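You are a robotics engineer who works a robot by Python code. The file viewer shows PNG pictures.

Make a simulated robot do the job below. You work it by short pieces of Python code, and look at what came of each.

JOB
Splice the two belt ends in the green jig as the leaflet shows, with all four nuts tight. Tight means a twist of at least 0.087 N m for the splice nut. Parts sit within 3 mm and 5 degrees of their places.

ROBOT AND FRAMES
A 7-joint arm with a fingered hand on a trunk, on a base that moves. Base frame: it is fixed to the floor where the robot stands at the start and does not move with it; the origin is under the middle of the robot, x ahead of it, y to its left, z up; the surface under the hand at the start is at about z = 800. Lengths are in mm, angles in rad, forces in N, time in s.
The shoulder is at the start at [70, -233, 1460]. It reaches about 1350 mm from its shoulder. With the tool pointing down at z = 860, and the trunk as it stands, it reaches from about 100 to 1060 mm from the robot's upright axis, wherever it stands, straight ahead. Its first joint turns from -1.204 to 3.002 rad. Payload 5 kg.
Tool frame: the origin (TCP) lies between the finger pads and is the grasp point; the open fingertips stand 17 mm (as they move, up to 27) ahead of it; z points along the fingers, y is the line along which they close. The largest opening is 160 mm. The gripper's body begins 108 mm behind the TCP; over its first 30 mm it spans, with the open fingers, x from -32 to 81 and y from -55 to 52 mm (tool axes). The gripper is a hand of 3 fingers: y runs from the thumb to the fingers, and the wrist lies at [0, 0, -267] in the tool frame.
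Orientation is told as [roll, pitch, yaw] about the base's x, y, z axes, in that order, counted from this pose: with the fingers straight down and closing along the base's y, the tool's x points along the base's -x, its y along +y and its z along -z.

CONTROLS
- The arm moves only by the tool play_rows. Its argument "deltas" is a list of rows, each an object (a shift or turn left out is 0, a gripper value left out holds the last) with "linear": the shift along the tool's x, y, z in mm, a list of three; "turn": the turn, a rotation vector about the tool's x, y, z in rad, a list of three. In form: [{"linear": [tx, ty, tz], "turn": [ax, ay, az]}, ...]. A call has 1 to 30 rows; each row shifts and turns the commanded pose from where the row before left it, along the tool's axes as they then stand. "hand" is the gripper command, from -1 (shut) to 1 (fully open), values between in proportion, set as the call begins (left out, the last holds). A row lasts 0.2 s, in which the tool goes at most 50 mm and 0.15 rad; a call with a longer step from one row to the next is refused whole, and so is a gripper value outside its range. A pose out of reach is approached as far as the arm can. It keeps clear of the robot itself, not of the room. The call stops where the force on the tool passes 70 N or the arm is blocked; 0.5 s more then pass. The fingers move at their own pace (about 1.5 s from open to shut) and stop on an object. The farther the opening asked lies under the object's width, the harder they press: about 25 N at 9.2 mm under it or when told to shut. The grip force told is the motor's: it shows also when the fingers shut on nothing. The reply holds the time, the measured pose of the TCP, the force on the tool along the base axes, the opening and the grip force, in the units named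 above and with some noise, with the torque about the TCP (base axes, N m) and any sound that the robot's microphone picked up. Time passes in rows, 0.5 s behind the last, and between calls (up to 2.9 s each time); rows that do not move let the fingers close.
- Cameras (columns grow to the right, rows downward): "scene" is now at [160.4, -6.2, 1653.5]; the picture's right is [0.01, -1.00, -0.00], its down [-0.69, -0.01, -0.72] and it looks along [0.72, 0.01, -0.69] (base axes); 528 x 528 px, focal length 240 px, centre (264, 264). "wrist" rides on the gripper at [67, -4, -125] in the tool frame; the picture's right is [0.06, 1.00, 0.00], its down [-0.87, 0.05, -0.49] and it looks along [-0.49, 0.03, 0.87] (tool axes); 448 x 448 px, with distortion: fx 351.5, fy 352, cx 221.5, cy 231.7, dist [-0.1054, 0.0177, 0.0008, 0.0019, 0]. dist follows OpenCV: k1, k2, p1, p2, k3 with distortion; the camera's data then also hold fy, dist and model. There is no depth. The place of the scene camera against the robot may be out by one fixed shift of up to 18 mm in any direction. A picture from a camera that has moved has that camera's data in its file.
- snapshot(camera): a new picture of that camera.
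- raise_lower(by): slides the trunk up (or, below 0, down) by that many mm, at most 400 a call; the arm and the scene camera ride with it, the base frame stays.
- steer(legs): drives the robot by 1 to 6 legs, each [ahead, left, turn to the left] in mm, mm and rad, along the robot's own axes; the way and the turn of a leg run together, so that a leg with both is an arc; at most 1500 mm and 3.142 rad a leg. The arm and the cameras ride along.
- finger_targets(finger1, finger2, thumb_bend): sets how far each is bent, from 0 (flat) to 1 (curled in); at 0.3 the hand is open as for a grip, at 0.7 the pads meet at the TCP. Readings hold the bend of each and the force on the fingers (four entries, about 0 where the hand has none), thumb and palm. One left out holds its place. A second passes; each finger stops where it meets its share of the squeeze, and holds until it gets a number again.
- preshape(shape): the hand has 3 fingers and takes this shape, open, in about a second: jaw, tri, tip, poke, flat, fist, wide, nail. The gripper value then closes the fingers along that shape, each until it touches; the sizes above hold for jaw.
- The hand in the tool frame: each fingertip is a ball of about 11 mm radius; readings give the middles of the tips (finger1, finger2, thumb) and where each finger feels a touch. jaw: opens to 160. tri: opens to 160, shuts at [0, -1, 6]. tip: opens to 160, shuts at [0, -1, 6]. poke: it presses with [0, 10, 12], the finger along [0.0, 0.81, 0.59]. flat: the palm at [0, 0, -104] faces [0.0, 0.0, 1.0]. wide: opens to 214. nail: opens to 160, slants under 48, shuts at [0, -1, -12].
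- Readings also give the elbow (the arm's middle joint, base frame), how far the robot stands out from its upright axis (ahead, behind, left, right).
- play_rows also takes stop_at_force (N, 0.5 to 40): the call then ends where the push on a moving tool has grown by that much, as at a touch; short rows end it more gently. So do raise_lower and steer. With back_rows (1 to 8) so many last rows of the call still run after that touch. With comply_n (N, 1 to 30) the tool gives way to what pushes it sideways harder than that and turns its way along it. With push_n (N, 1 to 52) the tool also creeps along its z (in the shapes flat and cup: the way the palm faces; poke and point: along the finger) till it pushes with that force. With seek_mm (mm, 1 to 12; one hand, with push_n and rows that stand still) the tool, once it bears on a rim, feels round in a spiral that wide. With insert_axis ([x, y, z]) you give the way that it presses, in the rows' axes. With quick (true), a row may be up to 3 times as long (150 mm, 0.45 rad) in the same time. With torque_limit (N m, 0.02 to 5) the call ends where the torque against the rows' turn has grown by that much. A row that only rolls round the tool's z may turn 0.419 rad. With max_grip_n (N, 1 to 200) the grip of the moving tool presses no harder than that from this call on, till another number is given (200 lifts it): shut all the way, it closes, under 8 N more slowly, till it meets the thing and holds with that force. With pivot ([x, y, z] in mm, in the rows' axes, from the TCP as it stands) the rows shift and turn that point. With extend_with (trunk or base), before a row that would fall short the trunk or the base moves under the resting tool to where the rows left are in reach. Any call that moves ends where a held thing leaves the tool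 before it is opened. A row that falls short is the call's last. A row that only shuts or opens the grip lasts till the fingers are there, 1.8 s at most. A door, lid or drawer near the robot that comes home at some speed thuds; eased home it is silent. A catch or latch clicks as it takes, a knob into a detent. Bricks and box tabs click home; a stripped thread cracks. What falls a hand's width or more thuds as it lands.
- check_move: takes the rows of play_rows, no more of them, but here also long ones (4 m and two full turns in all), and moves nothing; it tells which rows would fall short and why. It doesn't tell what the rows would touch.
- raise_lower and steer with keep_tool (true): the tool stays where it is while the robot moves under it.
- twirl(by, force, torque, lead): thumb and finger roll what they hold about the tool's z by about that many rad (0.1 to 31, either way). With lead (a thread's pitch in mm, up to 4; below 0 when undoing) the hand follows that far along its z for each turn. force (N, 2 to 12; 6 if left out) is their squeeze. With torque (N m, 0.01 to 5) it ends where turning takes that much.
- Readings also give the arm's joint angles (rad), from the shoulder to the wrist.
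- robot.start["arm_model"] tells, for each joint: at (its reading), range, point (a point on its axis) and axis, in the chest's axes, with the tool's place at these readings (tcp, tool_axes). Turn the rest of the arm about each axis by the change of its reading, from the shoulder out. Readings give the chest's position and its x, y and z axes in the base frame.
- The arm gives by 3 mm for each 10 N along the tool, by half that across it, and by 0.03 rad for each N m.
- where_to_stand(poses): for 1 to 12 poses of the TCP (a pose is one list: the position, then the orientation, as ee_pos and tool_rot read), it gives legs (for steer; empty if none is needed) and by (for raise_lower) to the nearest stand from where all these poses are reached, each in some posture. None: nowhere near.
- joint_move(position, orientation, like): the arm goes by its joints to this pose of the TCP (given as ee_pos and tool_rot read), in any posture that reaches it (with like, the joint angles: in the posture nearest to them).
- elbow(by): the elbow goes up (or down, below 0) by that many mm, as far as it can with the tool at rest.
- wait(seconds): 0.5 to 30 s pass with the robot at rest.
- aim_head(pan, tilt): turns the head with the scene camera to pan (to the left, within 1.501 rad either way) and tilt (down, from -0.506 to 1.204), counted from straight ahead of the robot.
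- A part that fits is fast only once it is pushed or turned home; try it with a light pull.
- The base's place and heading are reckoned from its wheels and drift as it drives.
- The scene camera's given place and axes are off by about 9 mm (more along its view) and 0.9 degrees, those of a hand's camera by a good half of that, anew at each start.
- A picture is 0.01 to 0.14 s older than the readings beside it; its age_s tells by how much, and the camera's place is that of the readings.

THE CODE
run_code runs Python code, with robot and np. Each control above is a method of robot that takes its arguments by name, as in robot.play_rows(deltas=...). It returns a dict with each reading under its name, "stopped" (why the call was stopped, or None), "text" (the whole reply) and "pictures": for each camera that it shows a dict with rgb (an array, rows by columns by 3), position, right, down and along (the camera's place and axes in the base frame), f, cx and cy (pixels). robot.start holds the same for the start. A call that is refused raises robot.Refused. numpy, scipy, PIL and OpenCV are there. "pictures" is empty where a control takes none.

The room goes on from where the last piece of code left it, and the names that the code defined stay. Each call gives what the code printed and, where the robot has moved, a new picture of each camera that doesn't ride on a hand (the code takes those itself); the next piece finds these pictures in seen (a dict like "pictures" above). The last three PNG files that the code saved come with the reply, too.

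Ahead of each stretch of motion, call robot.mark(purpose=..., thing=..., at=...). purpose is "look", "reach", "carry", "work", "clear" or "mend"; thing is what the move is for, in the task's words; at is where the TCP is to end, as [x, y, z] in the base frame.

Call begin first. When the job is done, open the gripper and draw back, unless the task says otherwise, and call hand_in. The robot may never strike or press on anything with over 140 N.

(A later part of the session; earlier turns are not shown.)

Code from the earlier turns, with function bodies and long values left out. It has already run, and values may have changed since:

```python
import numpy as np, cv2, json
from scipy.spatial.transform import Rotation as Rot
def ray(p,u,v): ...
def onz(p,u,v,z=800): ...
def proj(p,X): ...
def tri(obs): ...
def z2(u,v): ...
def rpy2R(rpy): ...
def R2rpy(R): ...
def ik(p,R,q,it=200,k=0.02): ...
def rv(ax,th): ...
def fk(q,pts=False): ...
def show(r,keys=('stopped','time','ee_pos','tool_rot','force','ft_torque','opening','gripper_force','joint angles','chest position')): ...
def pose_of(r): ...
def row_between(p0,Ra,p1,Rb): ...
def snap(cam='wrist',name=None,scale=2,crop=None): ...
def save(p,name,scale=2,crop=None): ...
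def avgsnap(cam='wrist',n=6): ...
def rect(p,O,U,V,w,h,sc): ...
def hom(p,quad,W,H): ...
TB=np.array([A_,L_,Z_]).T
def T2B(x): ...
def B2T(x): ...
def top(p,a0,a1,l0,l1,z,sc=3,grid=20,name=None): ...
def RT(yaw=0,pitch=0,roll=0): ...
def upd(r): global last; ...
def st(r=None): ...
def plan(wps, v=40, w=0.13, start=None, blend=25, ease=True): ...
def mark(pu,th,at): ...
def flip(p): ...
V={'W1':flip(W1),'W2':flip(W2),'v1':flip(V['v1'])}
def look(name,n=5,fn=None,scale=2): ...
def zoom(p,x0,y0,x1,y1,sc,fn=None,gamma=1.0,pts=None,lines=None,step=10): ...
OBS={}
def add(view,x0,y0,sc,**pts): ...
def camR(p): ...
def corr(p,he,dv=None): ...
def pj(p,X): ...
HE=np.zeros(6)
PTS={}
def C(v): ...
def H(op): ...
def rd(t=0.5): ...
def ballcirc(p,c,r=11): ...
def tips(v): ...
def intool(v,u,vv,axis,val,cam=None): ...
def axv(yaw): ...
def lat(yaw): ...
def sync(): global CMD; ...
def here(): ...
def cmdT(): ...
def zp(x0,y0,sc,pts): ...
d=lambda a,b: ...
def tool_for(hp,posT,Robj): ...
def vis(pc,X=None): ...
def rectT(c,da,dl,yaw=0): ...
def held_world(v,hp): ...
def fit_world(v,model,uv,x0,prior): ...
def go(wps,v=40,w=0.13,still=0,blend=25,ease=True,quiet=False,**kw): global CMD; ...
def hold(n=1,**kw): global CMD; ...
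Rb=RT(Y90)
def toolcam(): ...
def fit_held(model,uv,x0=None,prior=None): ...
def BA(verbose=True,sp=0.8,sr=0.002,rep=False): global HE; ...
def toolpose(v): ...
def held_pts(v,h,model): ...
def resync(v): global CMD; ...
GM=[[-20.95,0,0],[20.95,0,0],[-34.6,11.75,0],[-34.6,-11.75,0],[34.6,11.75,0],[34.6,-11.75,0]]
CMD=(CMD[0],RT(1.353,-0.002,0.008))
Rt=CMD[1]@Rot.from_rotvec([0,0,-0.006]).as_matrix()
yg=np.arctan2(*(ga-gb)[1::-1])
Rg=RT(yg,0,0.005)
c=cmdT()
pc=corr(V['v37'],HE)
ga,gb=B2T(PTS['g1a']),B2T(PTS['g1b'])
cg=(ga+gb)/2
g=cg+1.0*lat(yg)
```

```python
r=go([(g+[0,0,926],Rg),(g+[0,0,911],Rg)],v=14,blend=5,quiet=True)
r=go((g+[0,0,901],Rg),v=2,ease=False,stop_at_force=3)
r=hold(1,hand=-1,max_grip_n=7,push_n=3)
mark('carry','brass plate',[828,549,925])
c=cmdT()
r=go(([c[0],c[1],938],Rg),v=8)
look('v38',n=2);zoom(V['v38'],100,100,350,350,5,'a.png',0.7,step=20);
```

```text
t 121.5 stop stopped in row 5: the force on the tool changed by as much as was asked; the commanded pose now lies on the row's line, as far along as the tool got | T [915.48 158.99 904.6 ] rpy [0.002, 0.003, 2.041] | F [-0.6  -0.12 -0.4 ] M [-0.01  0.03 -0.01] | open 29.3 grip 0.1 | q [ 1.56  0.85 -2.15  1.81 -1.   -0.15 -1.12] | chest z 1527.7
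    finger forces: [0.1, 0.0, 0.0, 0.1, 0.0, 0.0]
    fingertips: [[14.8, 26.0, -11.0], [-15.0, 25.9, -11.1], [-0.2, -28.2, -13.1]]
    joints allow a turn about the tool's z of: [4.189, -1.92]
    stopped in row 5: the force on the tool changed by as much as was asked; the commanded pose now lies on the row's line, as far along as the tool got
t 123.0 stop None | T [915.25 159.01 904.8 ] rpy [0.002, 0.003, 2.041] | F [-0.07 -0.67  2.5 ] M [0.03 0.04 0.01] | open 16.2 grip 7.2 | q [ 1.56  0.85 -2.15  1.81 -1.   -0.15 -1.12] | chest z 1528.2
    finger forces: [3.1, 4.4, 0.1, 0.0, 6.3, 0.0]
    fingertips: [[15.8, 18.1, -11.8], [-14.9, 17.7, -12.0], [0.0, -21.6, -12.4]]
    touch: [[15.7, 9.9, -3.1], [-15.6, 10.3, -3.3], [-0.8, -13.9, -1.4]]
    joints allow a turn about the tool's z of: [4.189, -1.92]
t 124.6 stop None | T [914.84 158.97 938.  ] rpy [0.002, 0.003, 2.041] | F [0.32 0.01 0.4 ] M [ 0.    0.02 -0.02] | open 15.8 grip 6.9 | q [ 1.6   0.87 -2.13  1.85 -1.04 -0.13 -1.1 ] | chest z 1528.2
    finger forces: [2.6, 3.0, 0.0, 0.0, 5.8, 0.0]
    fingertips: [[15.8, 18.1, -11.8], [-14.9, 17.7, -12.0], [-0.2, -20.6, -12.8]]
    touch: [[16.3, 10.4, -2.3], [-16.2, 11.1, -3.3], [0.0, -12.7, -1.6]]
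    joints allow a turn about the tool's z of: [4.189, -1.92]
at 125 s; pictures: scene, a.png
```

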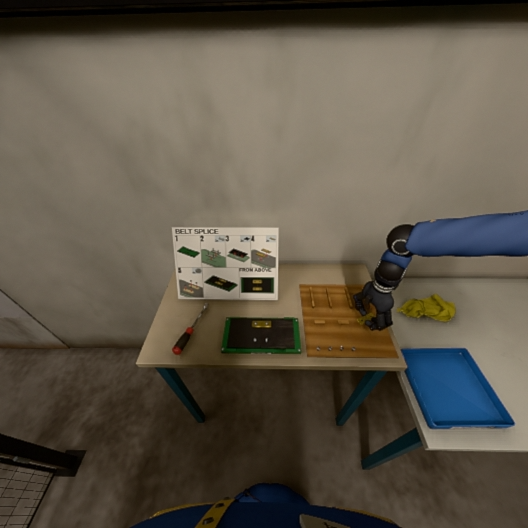

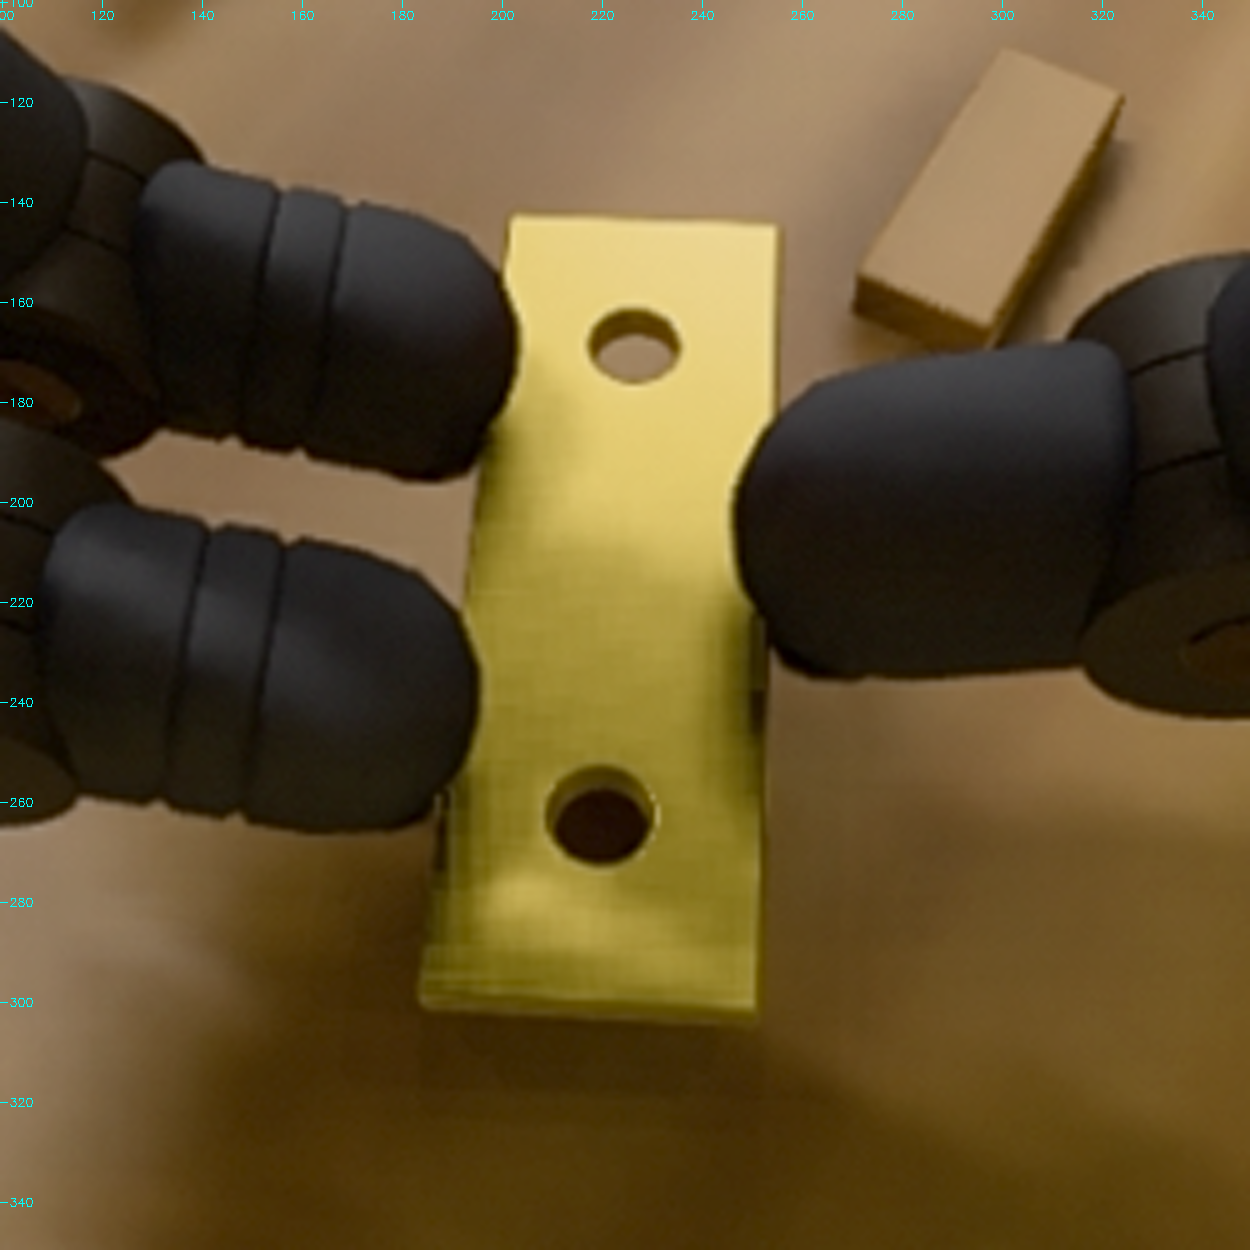

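```python
hg=fit_held(GM,zp(100,100,5,[(635,346),(602,815),(510,213),(779,225),(418,991),(758,1009)]),x0=[0,-1,-4.5,0,0,0],prior=[3,3,1,.01,.01,.05])
SFc=(B2T(PTS['SFL'])+B2T(PTS['SFR']))/2;dS=B2T(PTS['SFL'])-B2T(PTS['SFR']);ySF=np.arctan2(dS[1],dS[0])
Rt=RT(ySF+hg[5]+0.004);tp=B2T(T2B(SFc+[0,0,10])-Rt@hg[:3]);print(tp,ySF)
r=go([([905,200,965],RT(1.98)),(tp+[0,-30,22],Rt),(tp,Rt)],v=35,blend=15,still=1)
look('v39',n=3);pc=corr(V['v39'],HE);zoom(V['v39'],0,0,448,448,3,'a.png',0.7,pts=vis(pc),step=20);zoom(V['v39'],170,130,290,310,7,'b.png',0.6);
```

```text
held [-1.35 -0.82 -4.31] [0.005, -0.0038, 0.0003] res [ 0.02 -0.24 -0.13  0.    0.12  0.06 -0.2   0.12  0.01 -0.16  0.16  0.22]
[829.35 547.55 943.47] 1.5693262370174965
t 128.1 stop None | T [829.14 545.34 941.3 ] rpy [-0.001, 0.003, 1.575] | F [-1.04 -0.07 -1.2 ] M [ 0.01 -0.03 -0.03] | open 15.8 grip 6.6 | q [ 1.48  0.28 -1.97  1.9  -1.2  -0.22  0.02] | chest z 1530.9
    finger forces: [2.7, 2.9, 0.1, 0.0, 5.6, 0.1]
    fingertips: [[15.8, 18.1, -11.8], [-14.9, 17.7, -12.0], [-0.2, -20.6, -12.8]]
    touch: [[15.4, 11.3, -2.0], [-16.0, 11.4, -2.9], [0.2, -12.5, -2.0]]
    joints allow a turn about the tool's z of: [2.967, -3.142]
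at 128 s; pictures: scene, a.png, b.png
```

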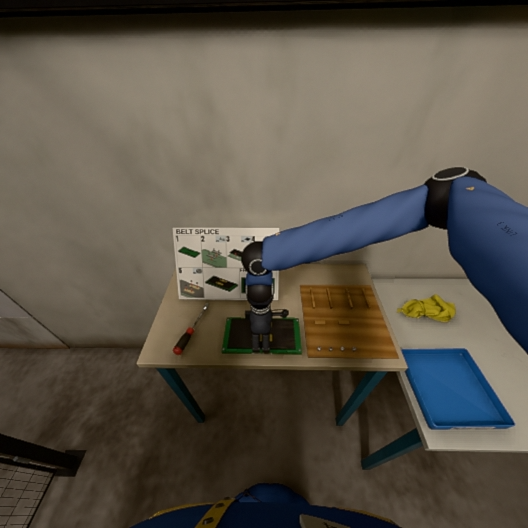

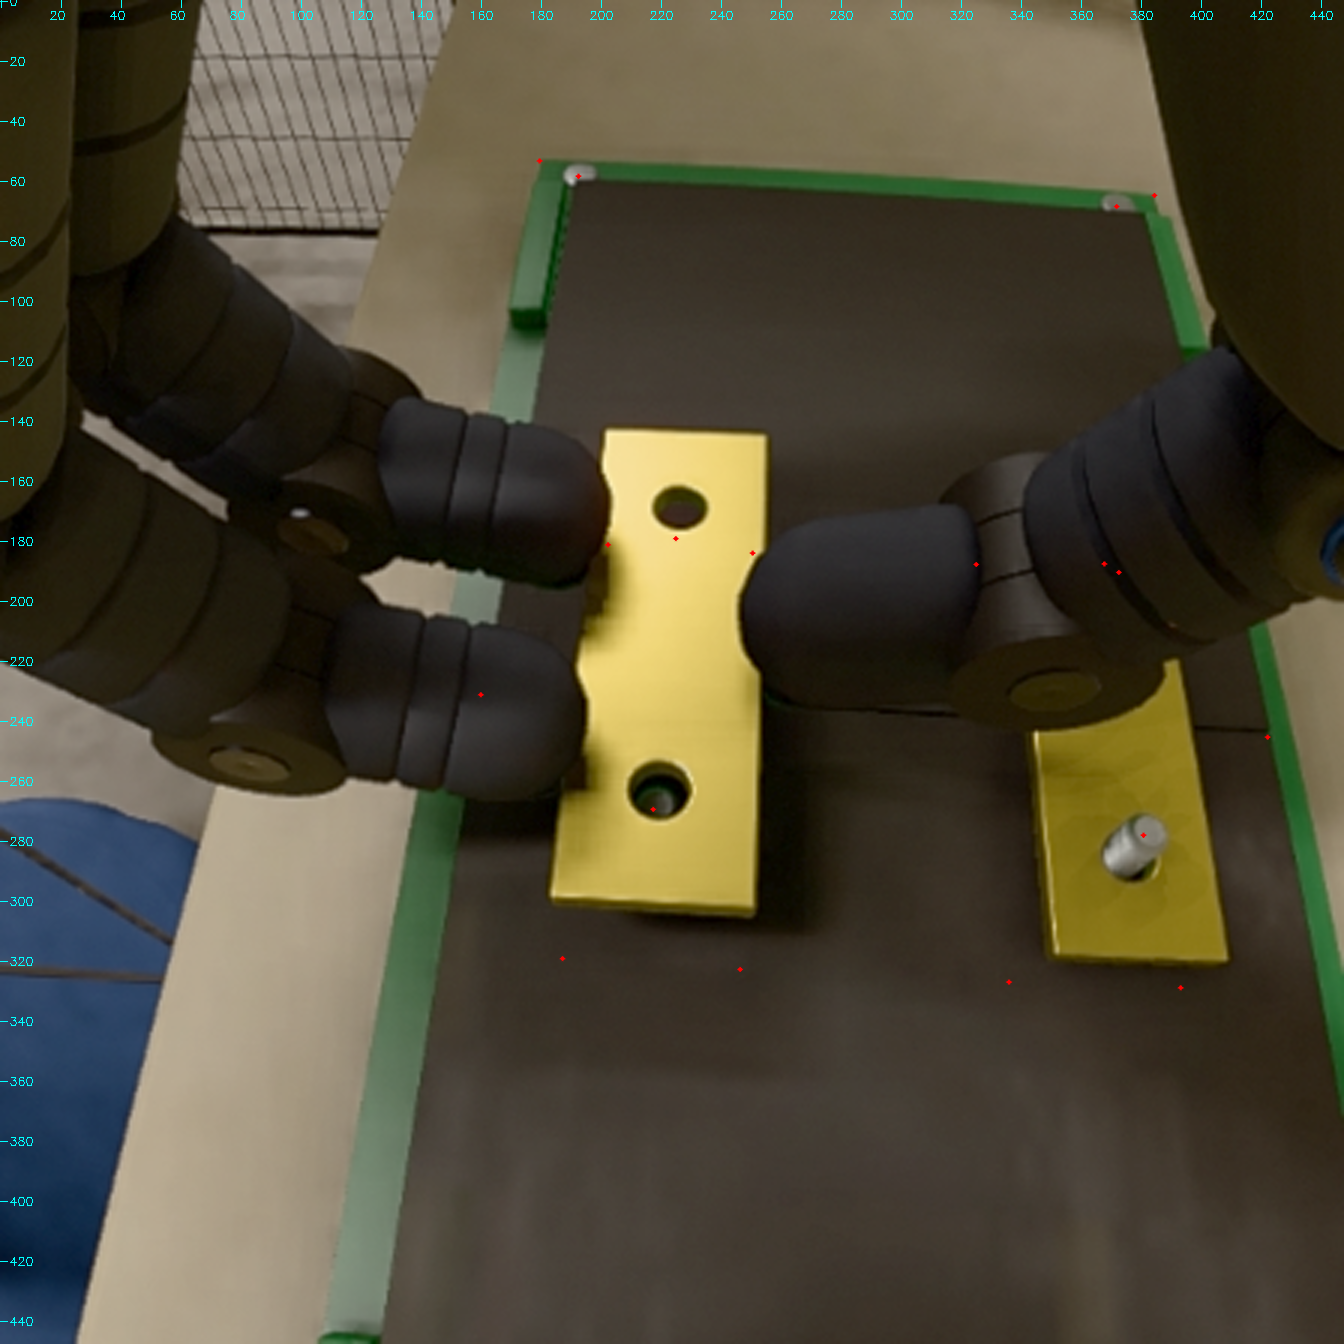

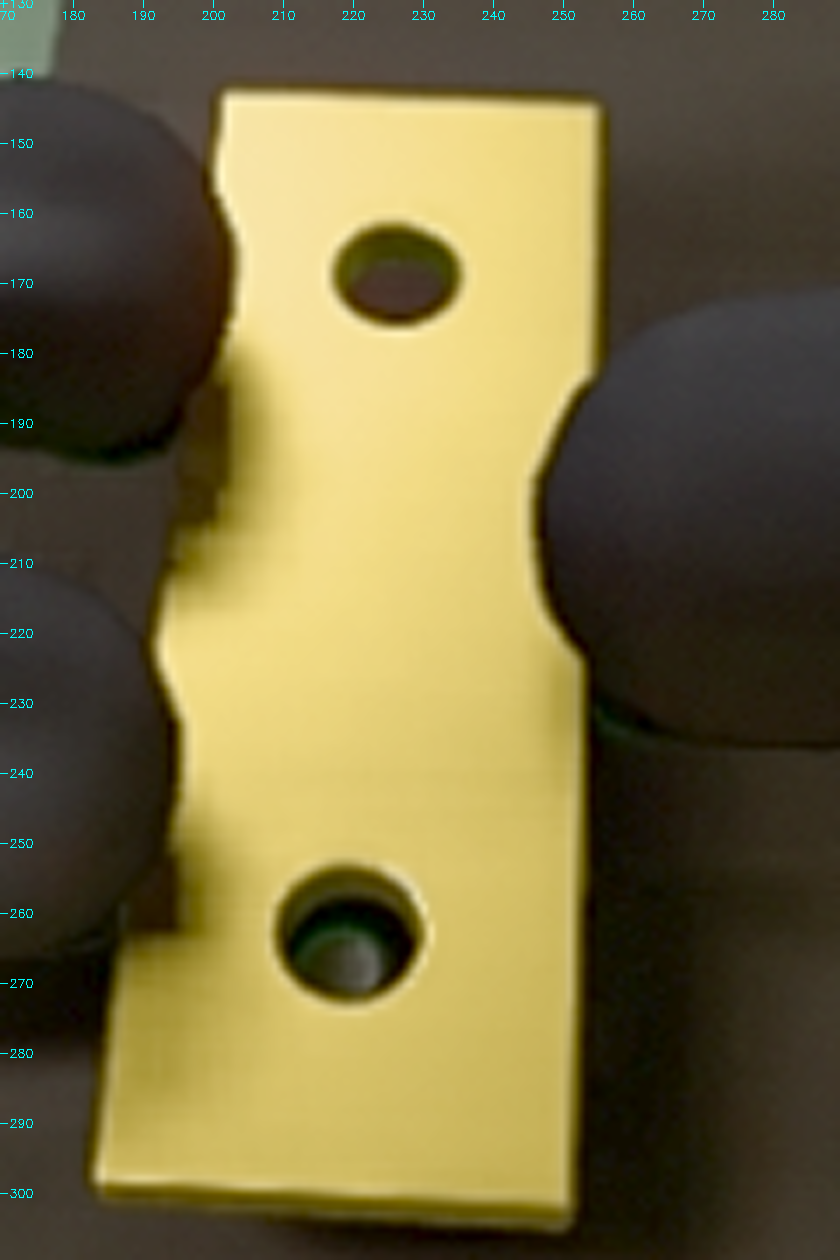

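```python
add('v39',0,0,3,SBR=(1149,830),sFL=(580,174),sBL=(1117,204),jFL=(540,158),jBL=(1154,194),B1B=(1270,732))
OBS[('v39','SFR')]=np.array([218.5,268.0])
BA(verbose=('S',),rep=('v39',))
hg=fit_held(GM,zp(170,130,7,[(398,275),(349,933),(218,88),(604,101),(91,1184),(573,1207)]),x0=[0,-1,-4.5,0,0,0],prior=[3,3,0.5,.01,.01,.05])
hp_=held_pts('v39',hg,GM);print(hp_[:2]);SFc=(B2T(PTS['SFL'])+B2T(PTS['SFR']))/2
dd=(SFc-hp_[:2].mean(0))[:2];dh=hp_[0]-hp_[1];dy=ySF-np.arctan2(dh[1],dh[0]);print(dd,dy)
assert np.abs(dd).max()<3.5 and abs(dy)<0.03
c=cmdT()+[dd[0],dd[1],0];Rt=CMD[1]@Rot.from_rotvec([0,0,-dy]).as_matrix()
r=go([([c[0],c[1],c[2]-1.5],Rt),([c[0],c[1],922],Rt)],v=2,blend=0.5,ease=False,stop_at_force=2.5)
look('v40',n=3);zoom(V['v40'],100,80,448,380,4,'a.png',0.7,step=20);
```

```text
W2 dv [-0.11 -0.66  0.61] [ 0.9 -0.5  1. ] [('b2FL', [0.9, 0.1])]
v19 dv [1.07 0.   0.63] [ 0.2 -0.5 -0.1] [('pFBR', [1.1, 0.0])]
v20 dv [-0.39 -0.02  0.91] [-1.9  0.8  0.2] [('eB1', [1.1, -0.1])]
v26 dv [-0.   -0.03 -0.82] [ 1.   0.8 -1.1] [('b2FL', [-0.1, 1.7])]
v3 dv [ 0.54  0.49 -0.49] [-0.5 -0.5 -1. ] [('k2BR', [1.0, 0.1])]
v32 dv [-0.91  1.34  0.43] [ 0.4 -0.2  0.9] [('k2FR', [2.6, -0.0])]
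v39 dv [-0.64 -0.55 -0.46] [ 1.2 -0.7 -1.4] []
HE [1.54 0.79 0.72] [-4.78  4.65  0.95]
SBL [894.15 570.39 937.43]; SBR [893.92 528.14 937.73]; SFL [830.23 569.93 937.85]; SFR [830.16 527.89 937.71]
held [-0.84 -0.74 -5.09] [0.0122, -0.0022, -0.0003] res [-0.07 -0.46  0.16  0.18  0.6  -0.02 -0.75  0.31  0.09 -0.27 -0.07  0.29]
[[830.5  568.14 947.21]
 [830.75 526.24 947.21]]
[-0.43  1.72] -0.007527567195960705
t 130.9 stop stopped in row 11: the force on the tool changed by as much as was asked; the commanded pose now lies on the row's line, as far along as the tool got | T [830.08 548.8  924.2 ] rpy [-0.003, 0.002, 1.564] | F [-0.52  0.23  0.1 ] M [0.   0.   0.01] | open 15.8 grip 6.4 | q [ 1.45  0.28 -1.98  1.88 -1.19 -0.25  0.02] | chest z 1530.7
    finger forces: [3.2, 3.4, 0.0, 0.0, 5.6, 0.0]
    fingertips: [[15.8, 18.1, -11.8], [-14.9, 17.7, -12.0], [-0.2, -20.6, -12.8]]
    touch: [[14.6, 11.5, -2.9], [-15.9, 11.6, -3.3], [-0.1, -12.3, -2.2]]
    joints allow a turn about the tool's z of: [2.967, -3.142]
    stopped in row 11: the force on the tool changed by as much as was asked; the commanded pose now lies on the row's line, as far along as the tool got
at 131 s; pictures: scene, a.png
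```

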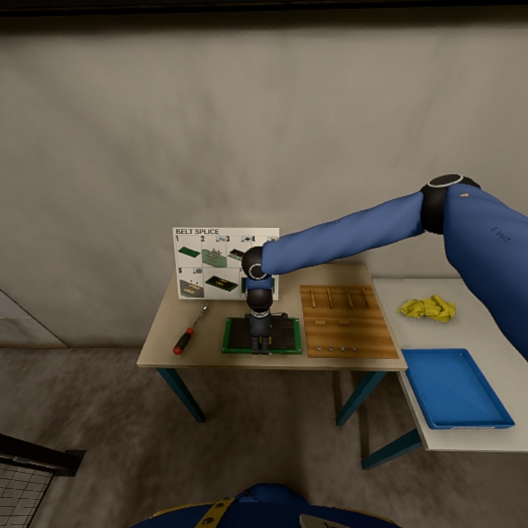

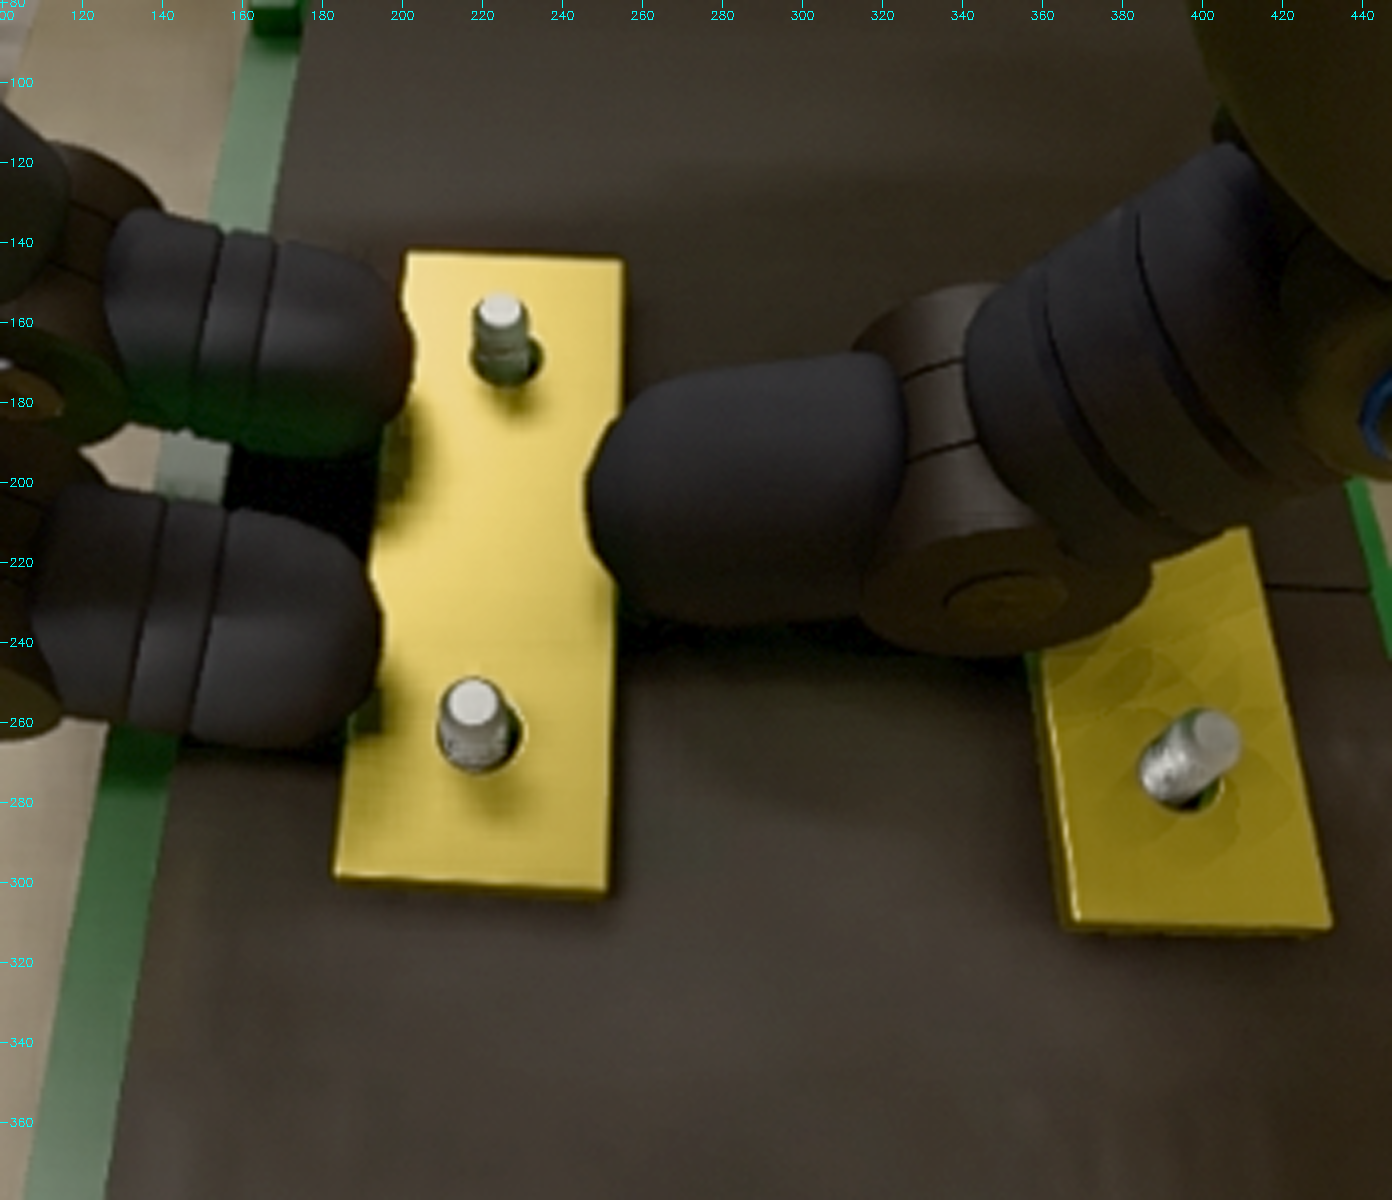

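```python
mark('clear','brass plate',[829,530,985])
r=hold(1,hand=H(25))
look('v41',n=3);zoom(V['v41'],100,80,448,380,4,'a.png',0.7,step=20)
c=cmdT()
r=go([(c+[0,0,30],Rt),([830,505,990],Rt)],v=25,blend=12,quiet=True)
mark('reach','nut',[808.5,348.4,924])
r=upd(robot.preshape(shape='tip'))
look('v42');pc=corr(V['v42'],HE);zoom(V['v42'],0,0,448,448,3,'b.png',0.7,pts=vis(pc),step=20)
r=go([([815,365,975],Rb),([813,348.4,962],Rb)],v=30,hand=H(20),still=3)
rd()
look('v43');pc=corr(V['v43'],HE);zoom(V['v43'],0,0,448,448,3,'c.png',0.6,pts=vis(pc),step=20);
```

```text
t 131.9 stop None | T [830.35 548.36 924.6 ] rpy [-0.003, 0.002, 1.563] | F [-0.36 -0.46  0.2 ] M [ 0.02 -0.02  0.01] | open 23.8 grip 0.1 | q [ 1.45  0.28 -1.98  1.88 -1.18 -0.25  0.02] | chest z 1530.8
    mean force: [0.0, 0.24, 0.06]
    finger forces: [0.0, 0.1, 0.1, 0.0, 0.0, 0.0]
    fingertips: [[14.9, 22.9, -12.5], [-15.0, 22.3, -11.7], [0.1, -25.0, -13.1]]
    joints allow a turn about the tool's z of: [2.967, -3.142]
t 136.6 stop None | T [813.02 346.31 963.5 ] rpy [-0.002, 0.001, 1.564] | F [ 0.01 -0.32  0.  ] M [ 0.04 -0.03  0.02] | open 25.8 grip 3.0 | q [ 1.52  0.66 -2.02  2.1  -1.18 -0.27 -0.17] | chest z 1530.4
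    mean force: [-0.4, -0.22, -0.45]
    finger forces: [0.0, 0.1, 0.0, 0.1, 0.0, 0.0]
    fingertips: [[14.4, 20.0, 5.6], [-14.8, 20.0, 4.5], [-0.6, -27.5, 5.4]]
    joints allow a turn about the tool's z of: [3.142, -2.793]
t 137.1 stop None | T [813.08 346.44 963.6 ] rpy [-0.002, 0.001, 1.565] | F [0.41 0.05 0.2 ] M [ 0.02 -0.   -0.01] | open 21.1 grip 0.1 | q [ 1.52  0.66 -2.02  2.1  -1.18 -0.27 -0.17] | chest z 1530.4
    mean force: [-0.17, 0.08, 0.12]
    finger forces: [0.1, 0.0, 0.0, 0.0, 0.0, 0.1]
    fingertips: [[15.2, 19.1, 5.8], [-14.9, 18.1, 6.0], [-0.4, -23.5, 4.3]]
at 137 s; pictures: scene, a.png, b.png, c.png
```

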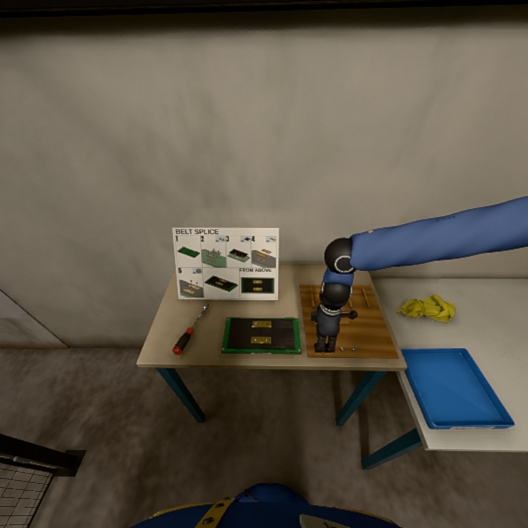

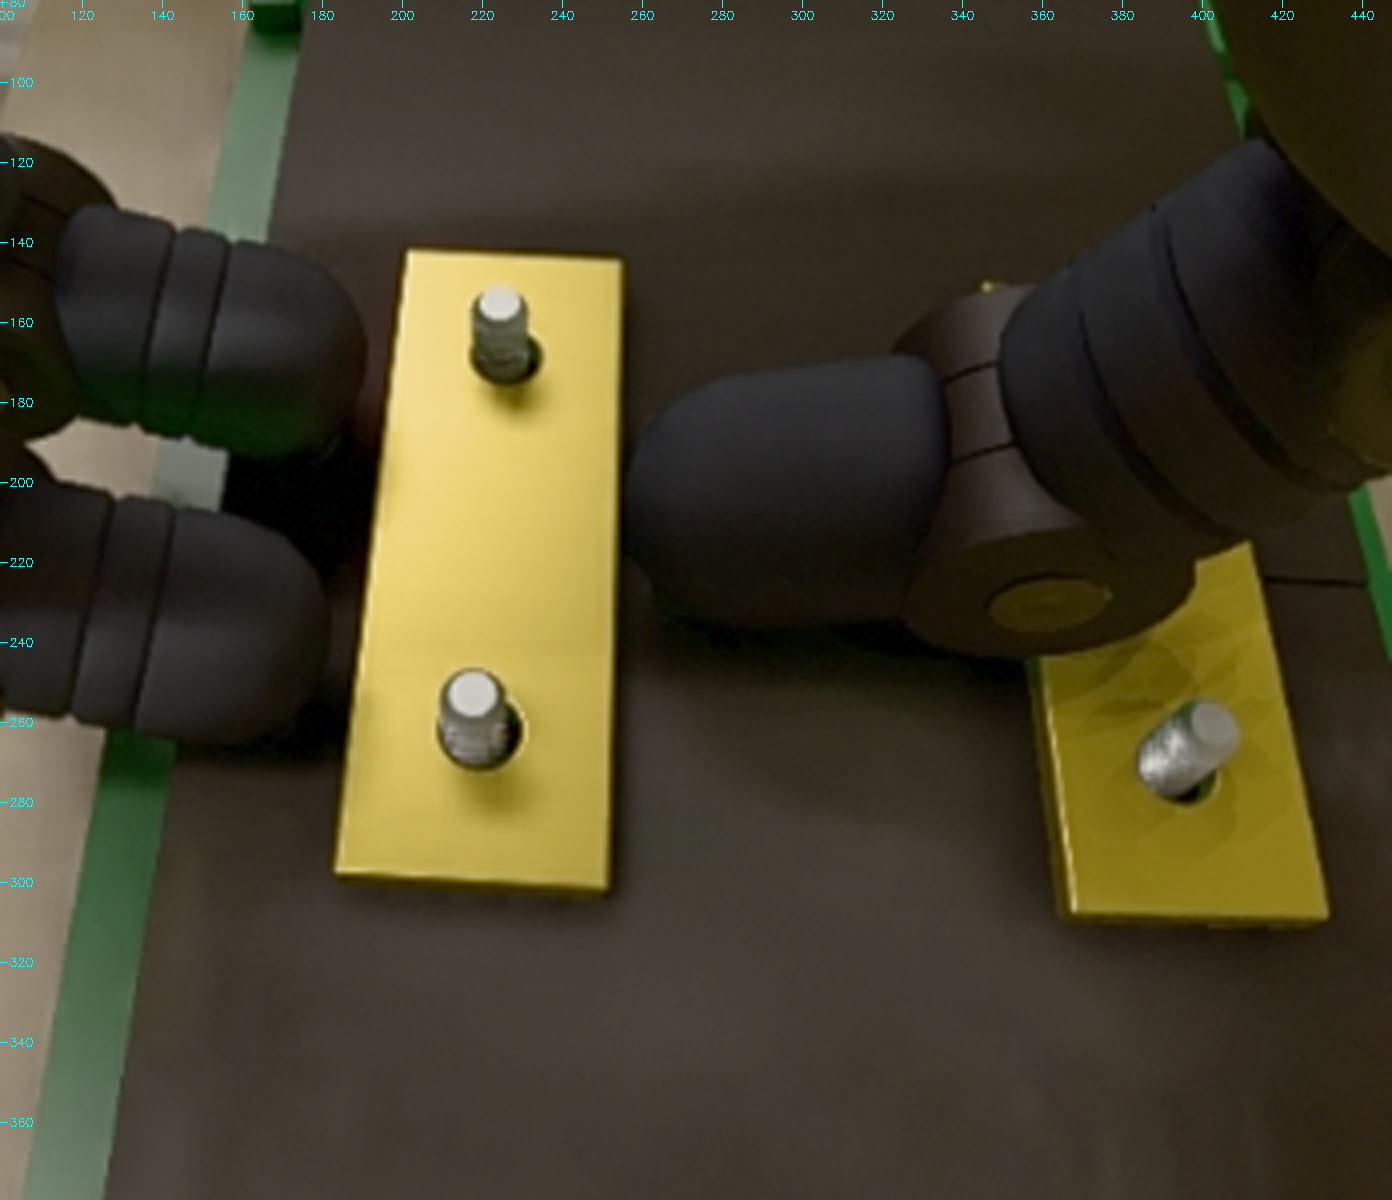

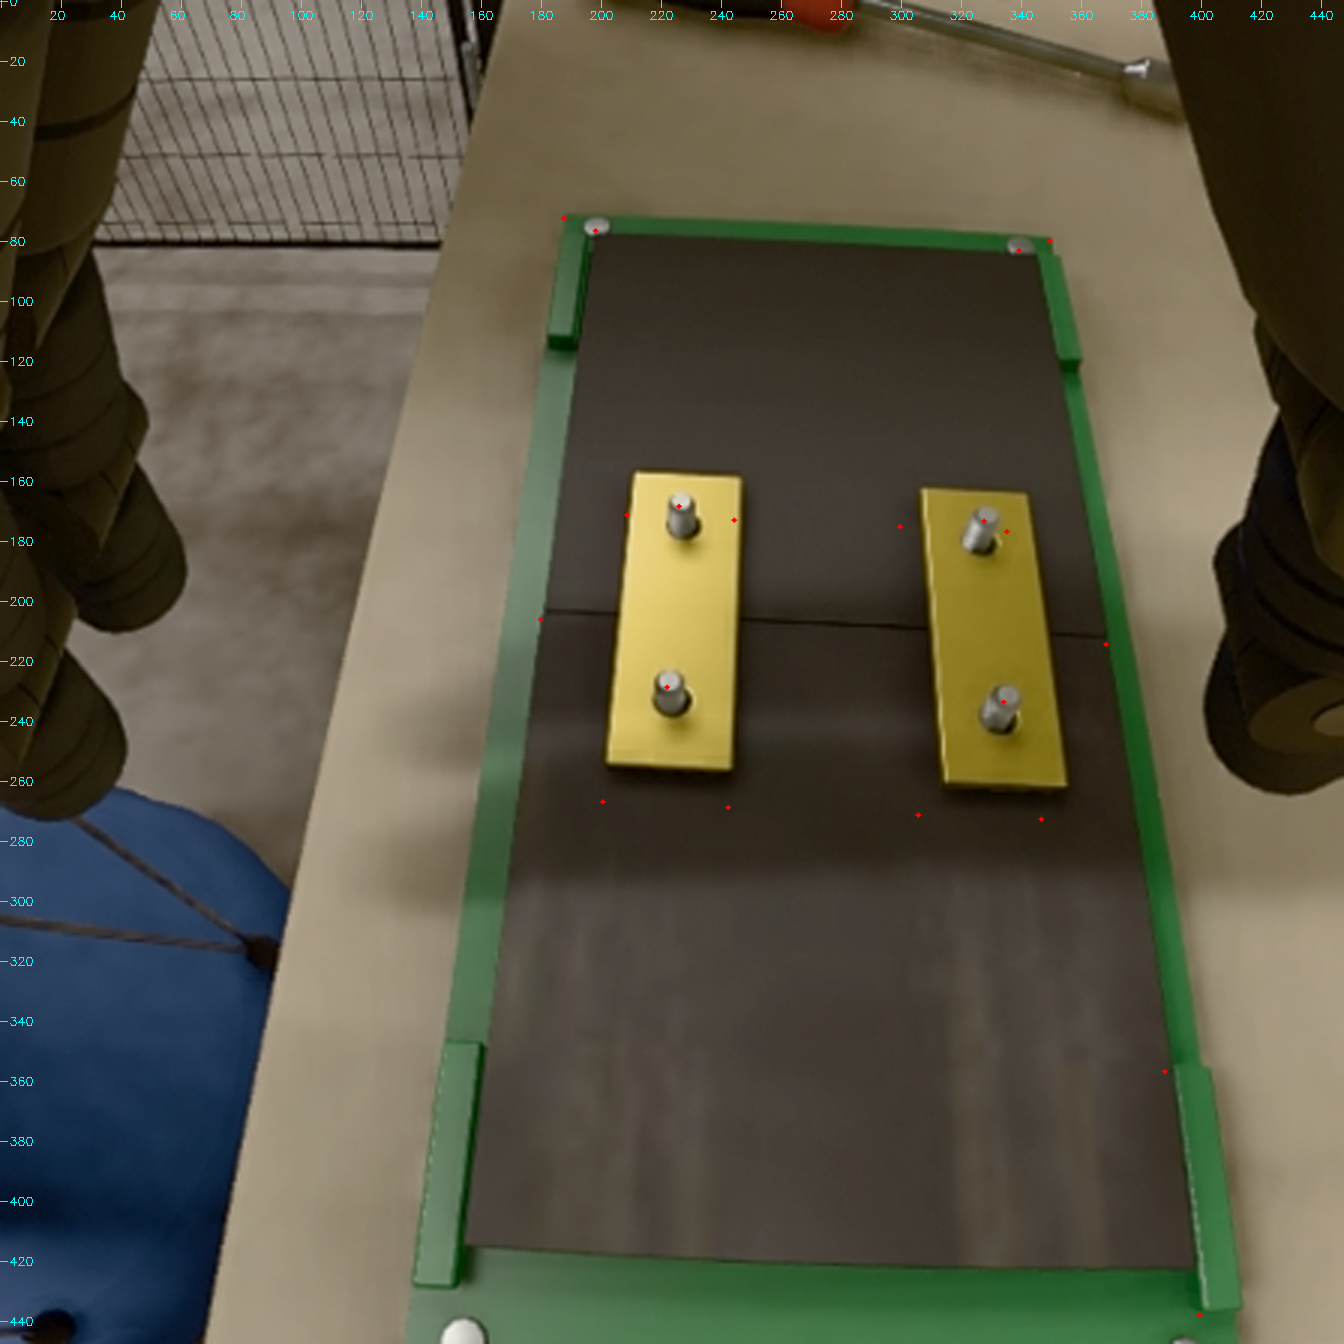

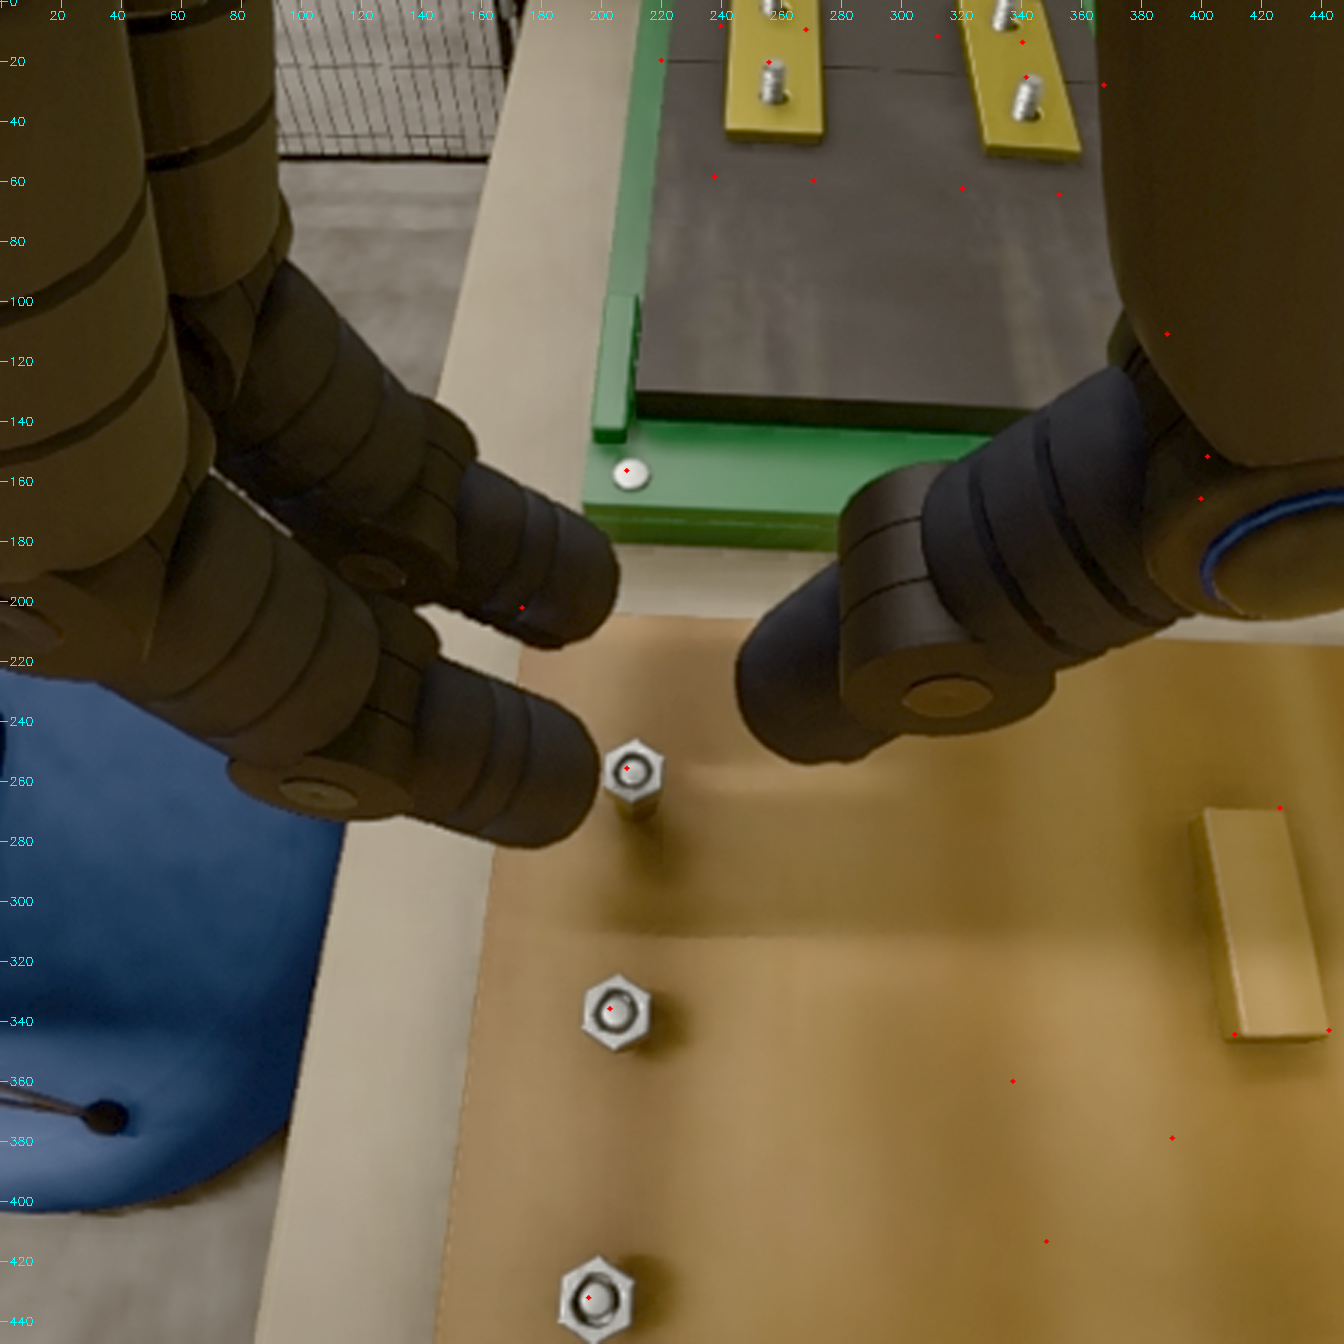

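```python
add('v42',0,0,3,SFL=(680,499),SFR=(669,680),SBL=(987,514),SBR=(1007,695),sFL=(597,227),sBL=(1020,246),jFL=(565,213),jBL=(1052,237),B1F=(545,610),B1B=(1107,637))
add('v43',0,0,3,n1=(633,771),n2=(616,1012),n3=(596,1300),sF=(631,474),k1BL=(1286,809),k1BR=(1330,1038))
BA(verbose=('S','n'),rep=('v42','v43'));resync('v43')
NT=np.array([7.7,-1.7,5.5])   # middle of a pinched nut in the tool frame
def tcp_for(X,R,nt=None): return B2T(T2B(X)-R@(NT if nt is None else nt))
Rn=RT(np.radians(120))
n=B2T(PTS['n1']);n[2]=918.2;tp=tcp_for(n,Rn);print(tp)
r=go([(tp+[0,0,22],Rn),(tp+[0,0,1],Rn)],v=14,w=0.14,blend=5,still=1)
look('v44');pc=corr(V['v44'],HE);zoom(V['v44'],100,130,330,400,5,'a.png',0.6,pts=vis(pc),step=20)
print(pj(toolcam(),NT+[0,0,-1.5]))
```

```text
W2 dv [-0.07 -0.69  0.62] [ 1.  -0.5  0.9] [('b2FL', [0.9, 0.1])]
v19 dv [1.11 0.02 0.65] [ 0.2 -0.5 -0.1] [('pFBR', [1.1, 0.0])]
v20 dv [-0.35  0.05  0.98] [-2.1  0.8  0.2] [('eB1', [1.1, -0.1])]
v26 dv [-0.01  0.02 -0.85] [ 1.   0.8 -1.1] [('b2FL', [-0.1, 1.7])]
v3 dv [ 0.56  0.47 -0.52] [-0.4 -0.7 -1. ] [('k2BR', [1.0, 0.1])]
v32 dv [-0.84  1.35  0.42] [ 0.5 -0.3  0.8] [('k2FR', [2.6, -0.0])]
v42 dv [-0.41 -1.25 -0.51] [ 0.1 -0.   0.4] []
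v43 dv [-0.81  0.43  0.6 ] [-0.2  0.6  0.9] [('k1BR', [0.7, -1.2])]
HE [1.53 0.72 0.73] [-5.03  4.48  0.92]
SBL [894.19 570.49 937.43]; SBR [893.96 528.23 937.72]; SFL [830.21 570.07 937.8 ]; SFR [830.15 527.98 937.68]; n1 [808.53 348.46 920.83]; n2 [808.87 308.7  920.58]; n3 [809.08 268.92 920.36]; n4 [809.41 229.07 920.45]
cmd [813.  348.4 962. ] [0.0, 0.0, 1.571] seen [814.36 346.59 964.  ] [-0.002, 0.002, 1.565]
[803.21 354.28 923.7 ]
t 138.9 stop None | T [802.48 355.59 924.3 ] rpy [-0.002, 0.001, 2.091] | F [-0.01  0.32  2.6 ] M [-0.    0.01  0.03] | open 19.9 grip 0.0 | q [ 1.49  0.63 -2.08  2.07 -1.1  -0.32 -0.7 ] | chest z 1533.5
    finger forces: [0.0, 0.0, 0.0, 0.0, 1.8, 0.0]
    fingertips: [[15.4, 20.2, 5.0], [-14.6, 19.8, 6.1], [-0.1, -21.7, 5.1]]
    touch: [-, -, [-0.1, -24.3, 19.2]]
    joints allow a turn about the tool's z of: [3.665, -2.269]
[[224.42 242.43]]
at 139 s; pictures: scene, a.png
```

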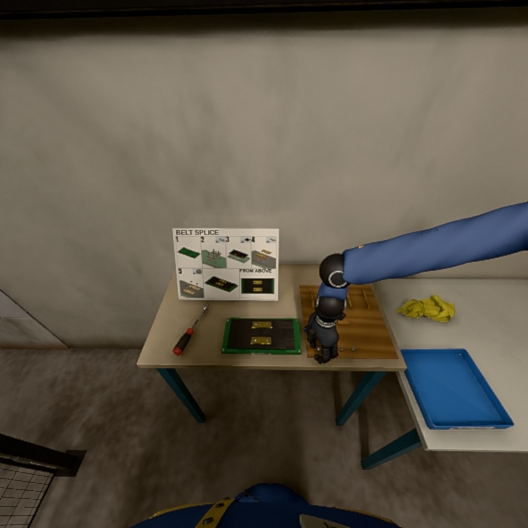

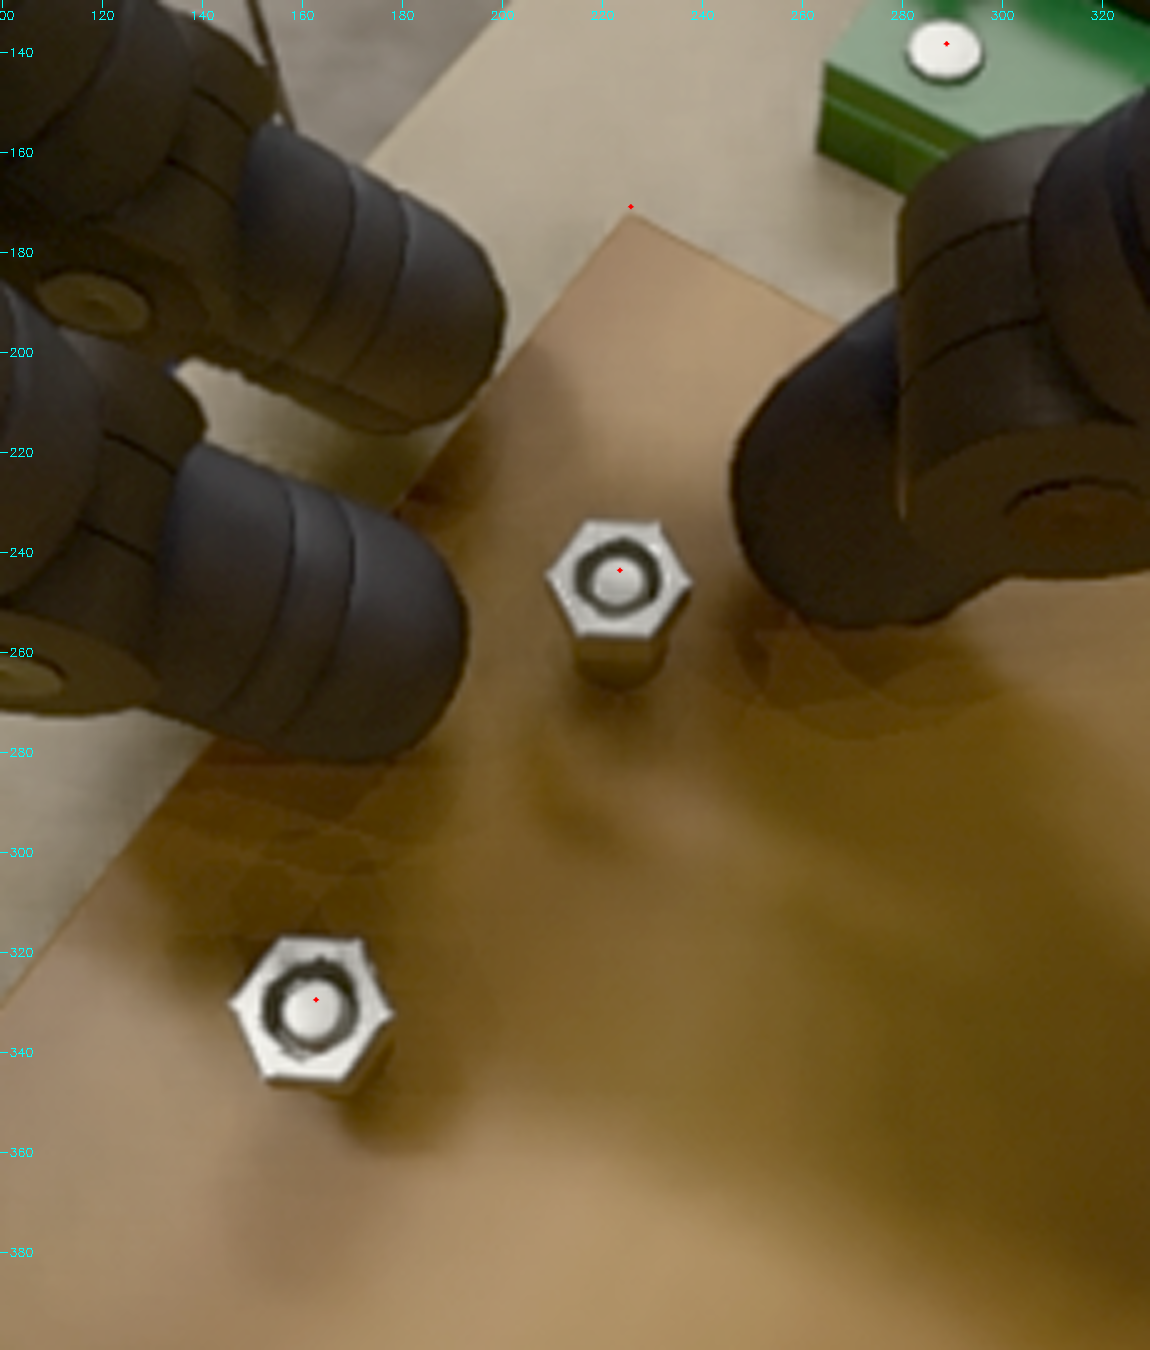

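```python
r=hold(1,hand=-1,max_grip_n=6)
look('v45');zoom(V['v45'],150,170,310,310,8,'a.png',0.55,step=10);
```

```text
t 139.8 stop None | T [803.17 354.88 925.3 ] rpy [-0.004, 0.003, 2.09] | F [1.49 0.88 3.6 ] M [ 0.04 -0.08  0.01] | open 4.7 grip 3.3 | q [ 1.49  0.63 -2.08  2.07 -1.1  -0.32 -0.7 ] | chest z 1533.5
    mean force: [0.94, -0.1, 2.14]
    finger forces: [1.3, 0.1, 0.0, 0.0, 4.8, 0.0]
    fingertips: [[15.4, 14.0, 7.8], [-14.6, 18.7, 6.2], [0.1, -12.9, 4.8]]
    touch: [[9.7, 5.1, 6.4], -, [1.1, -12.0, 14.9]]
    joints allow a turn about the tool's z of: [3.665, -2.269]
at 140 s; pictures: scene, a.png
```

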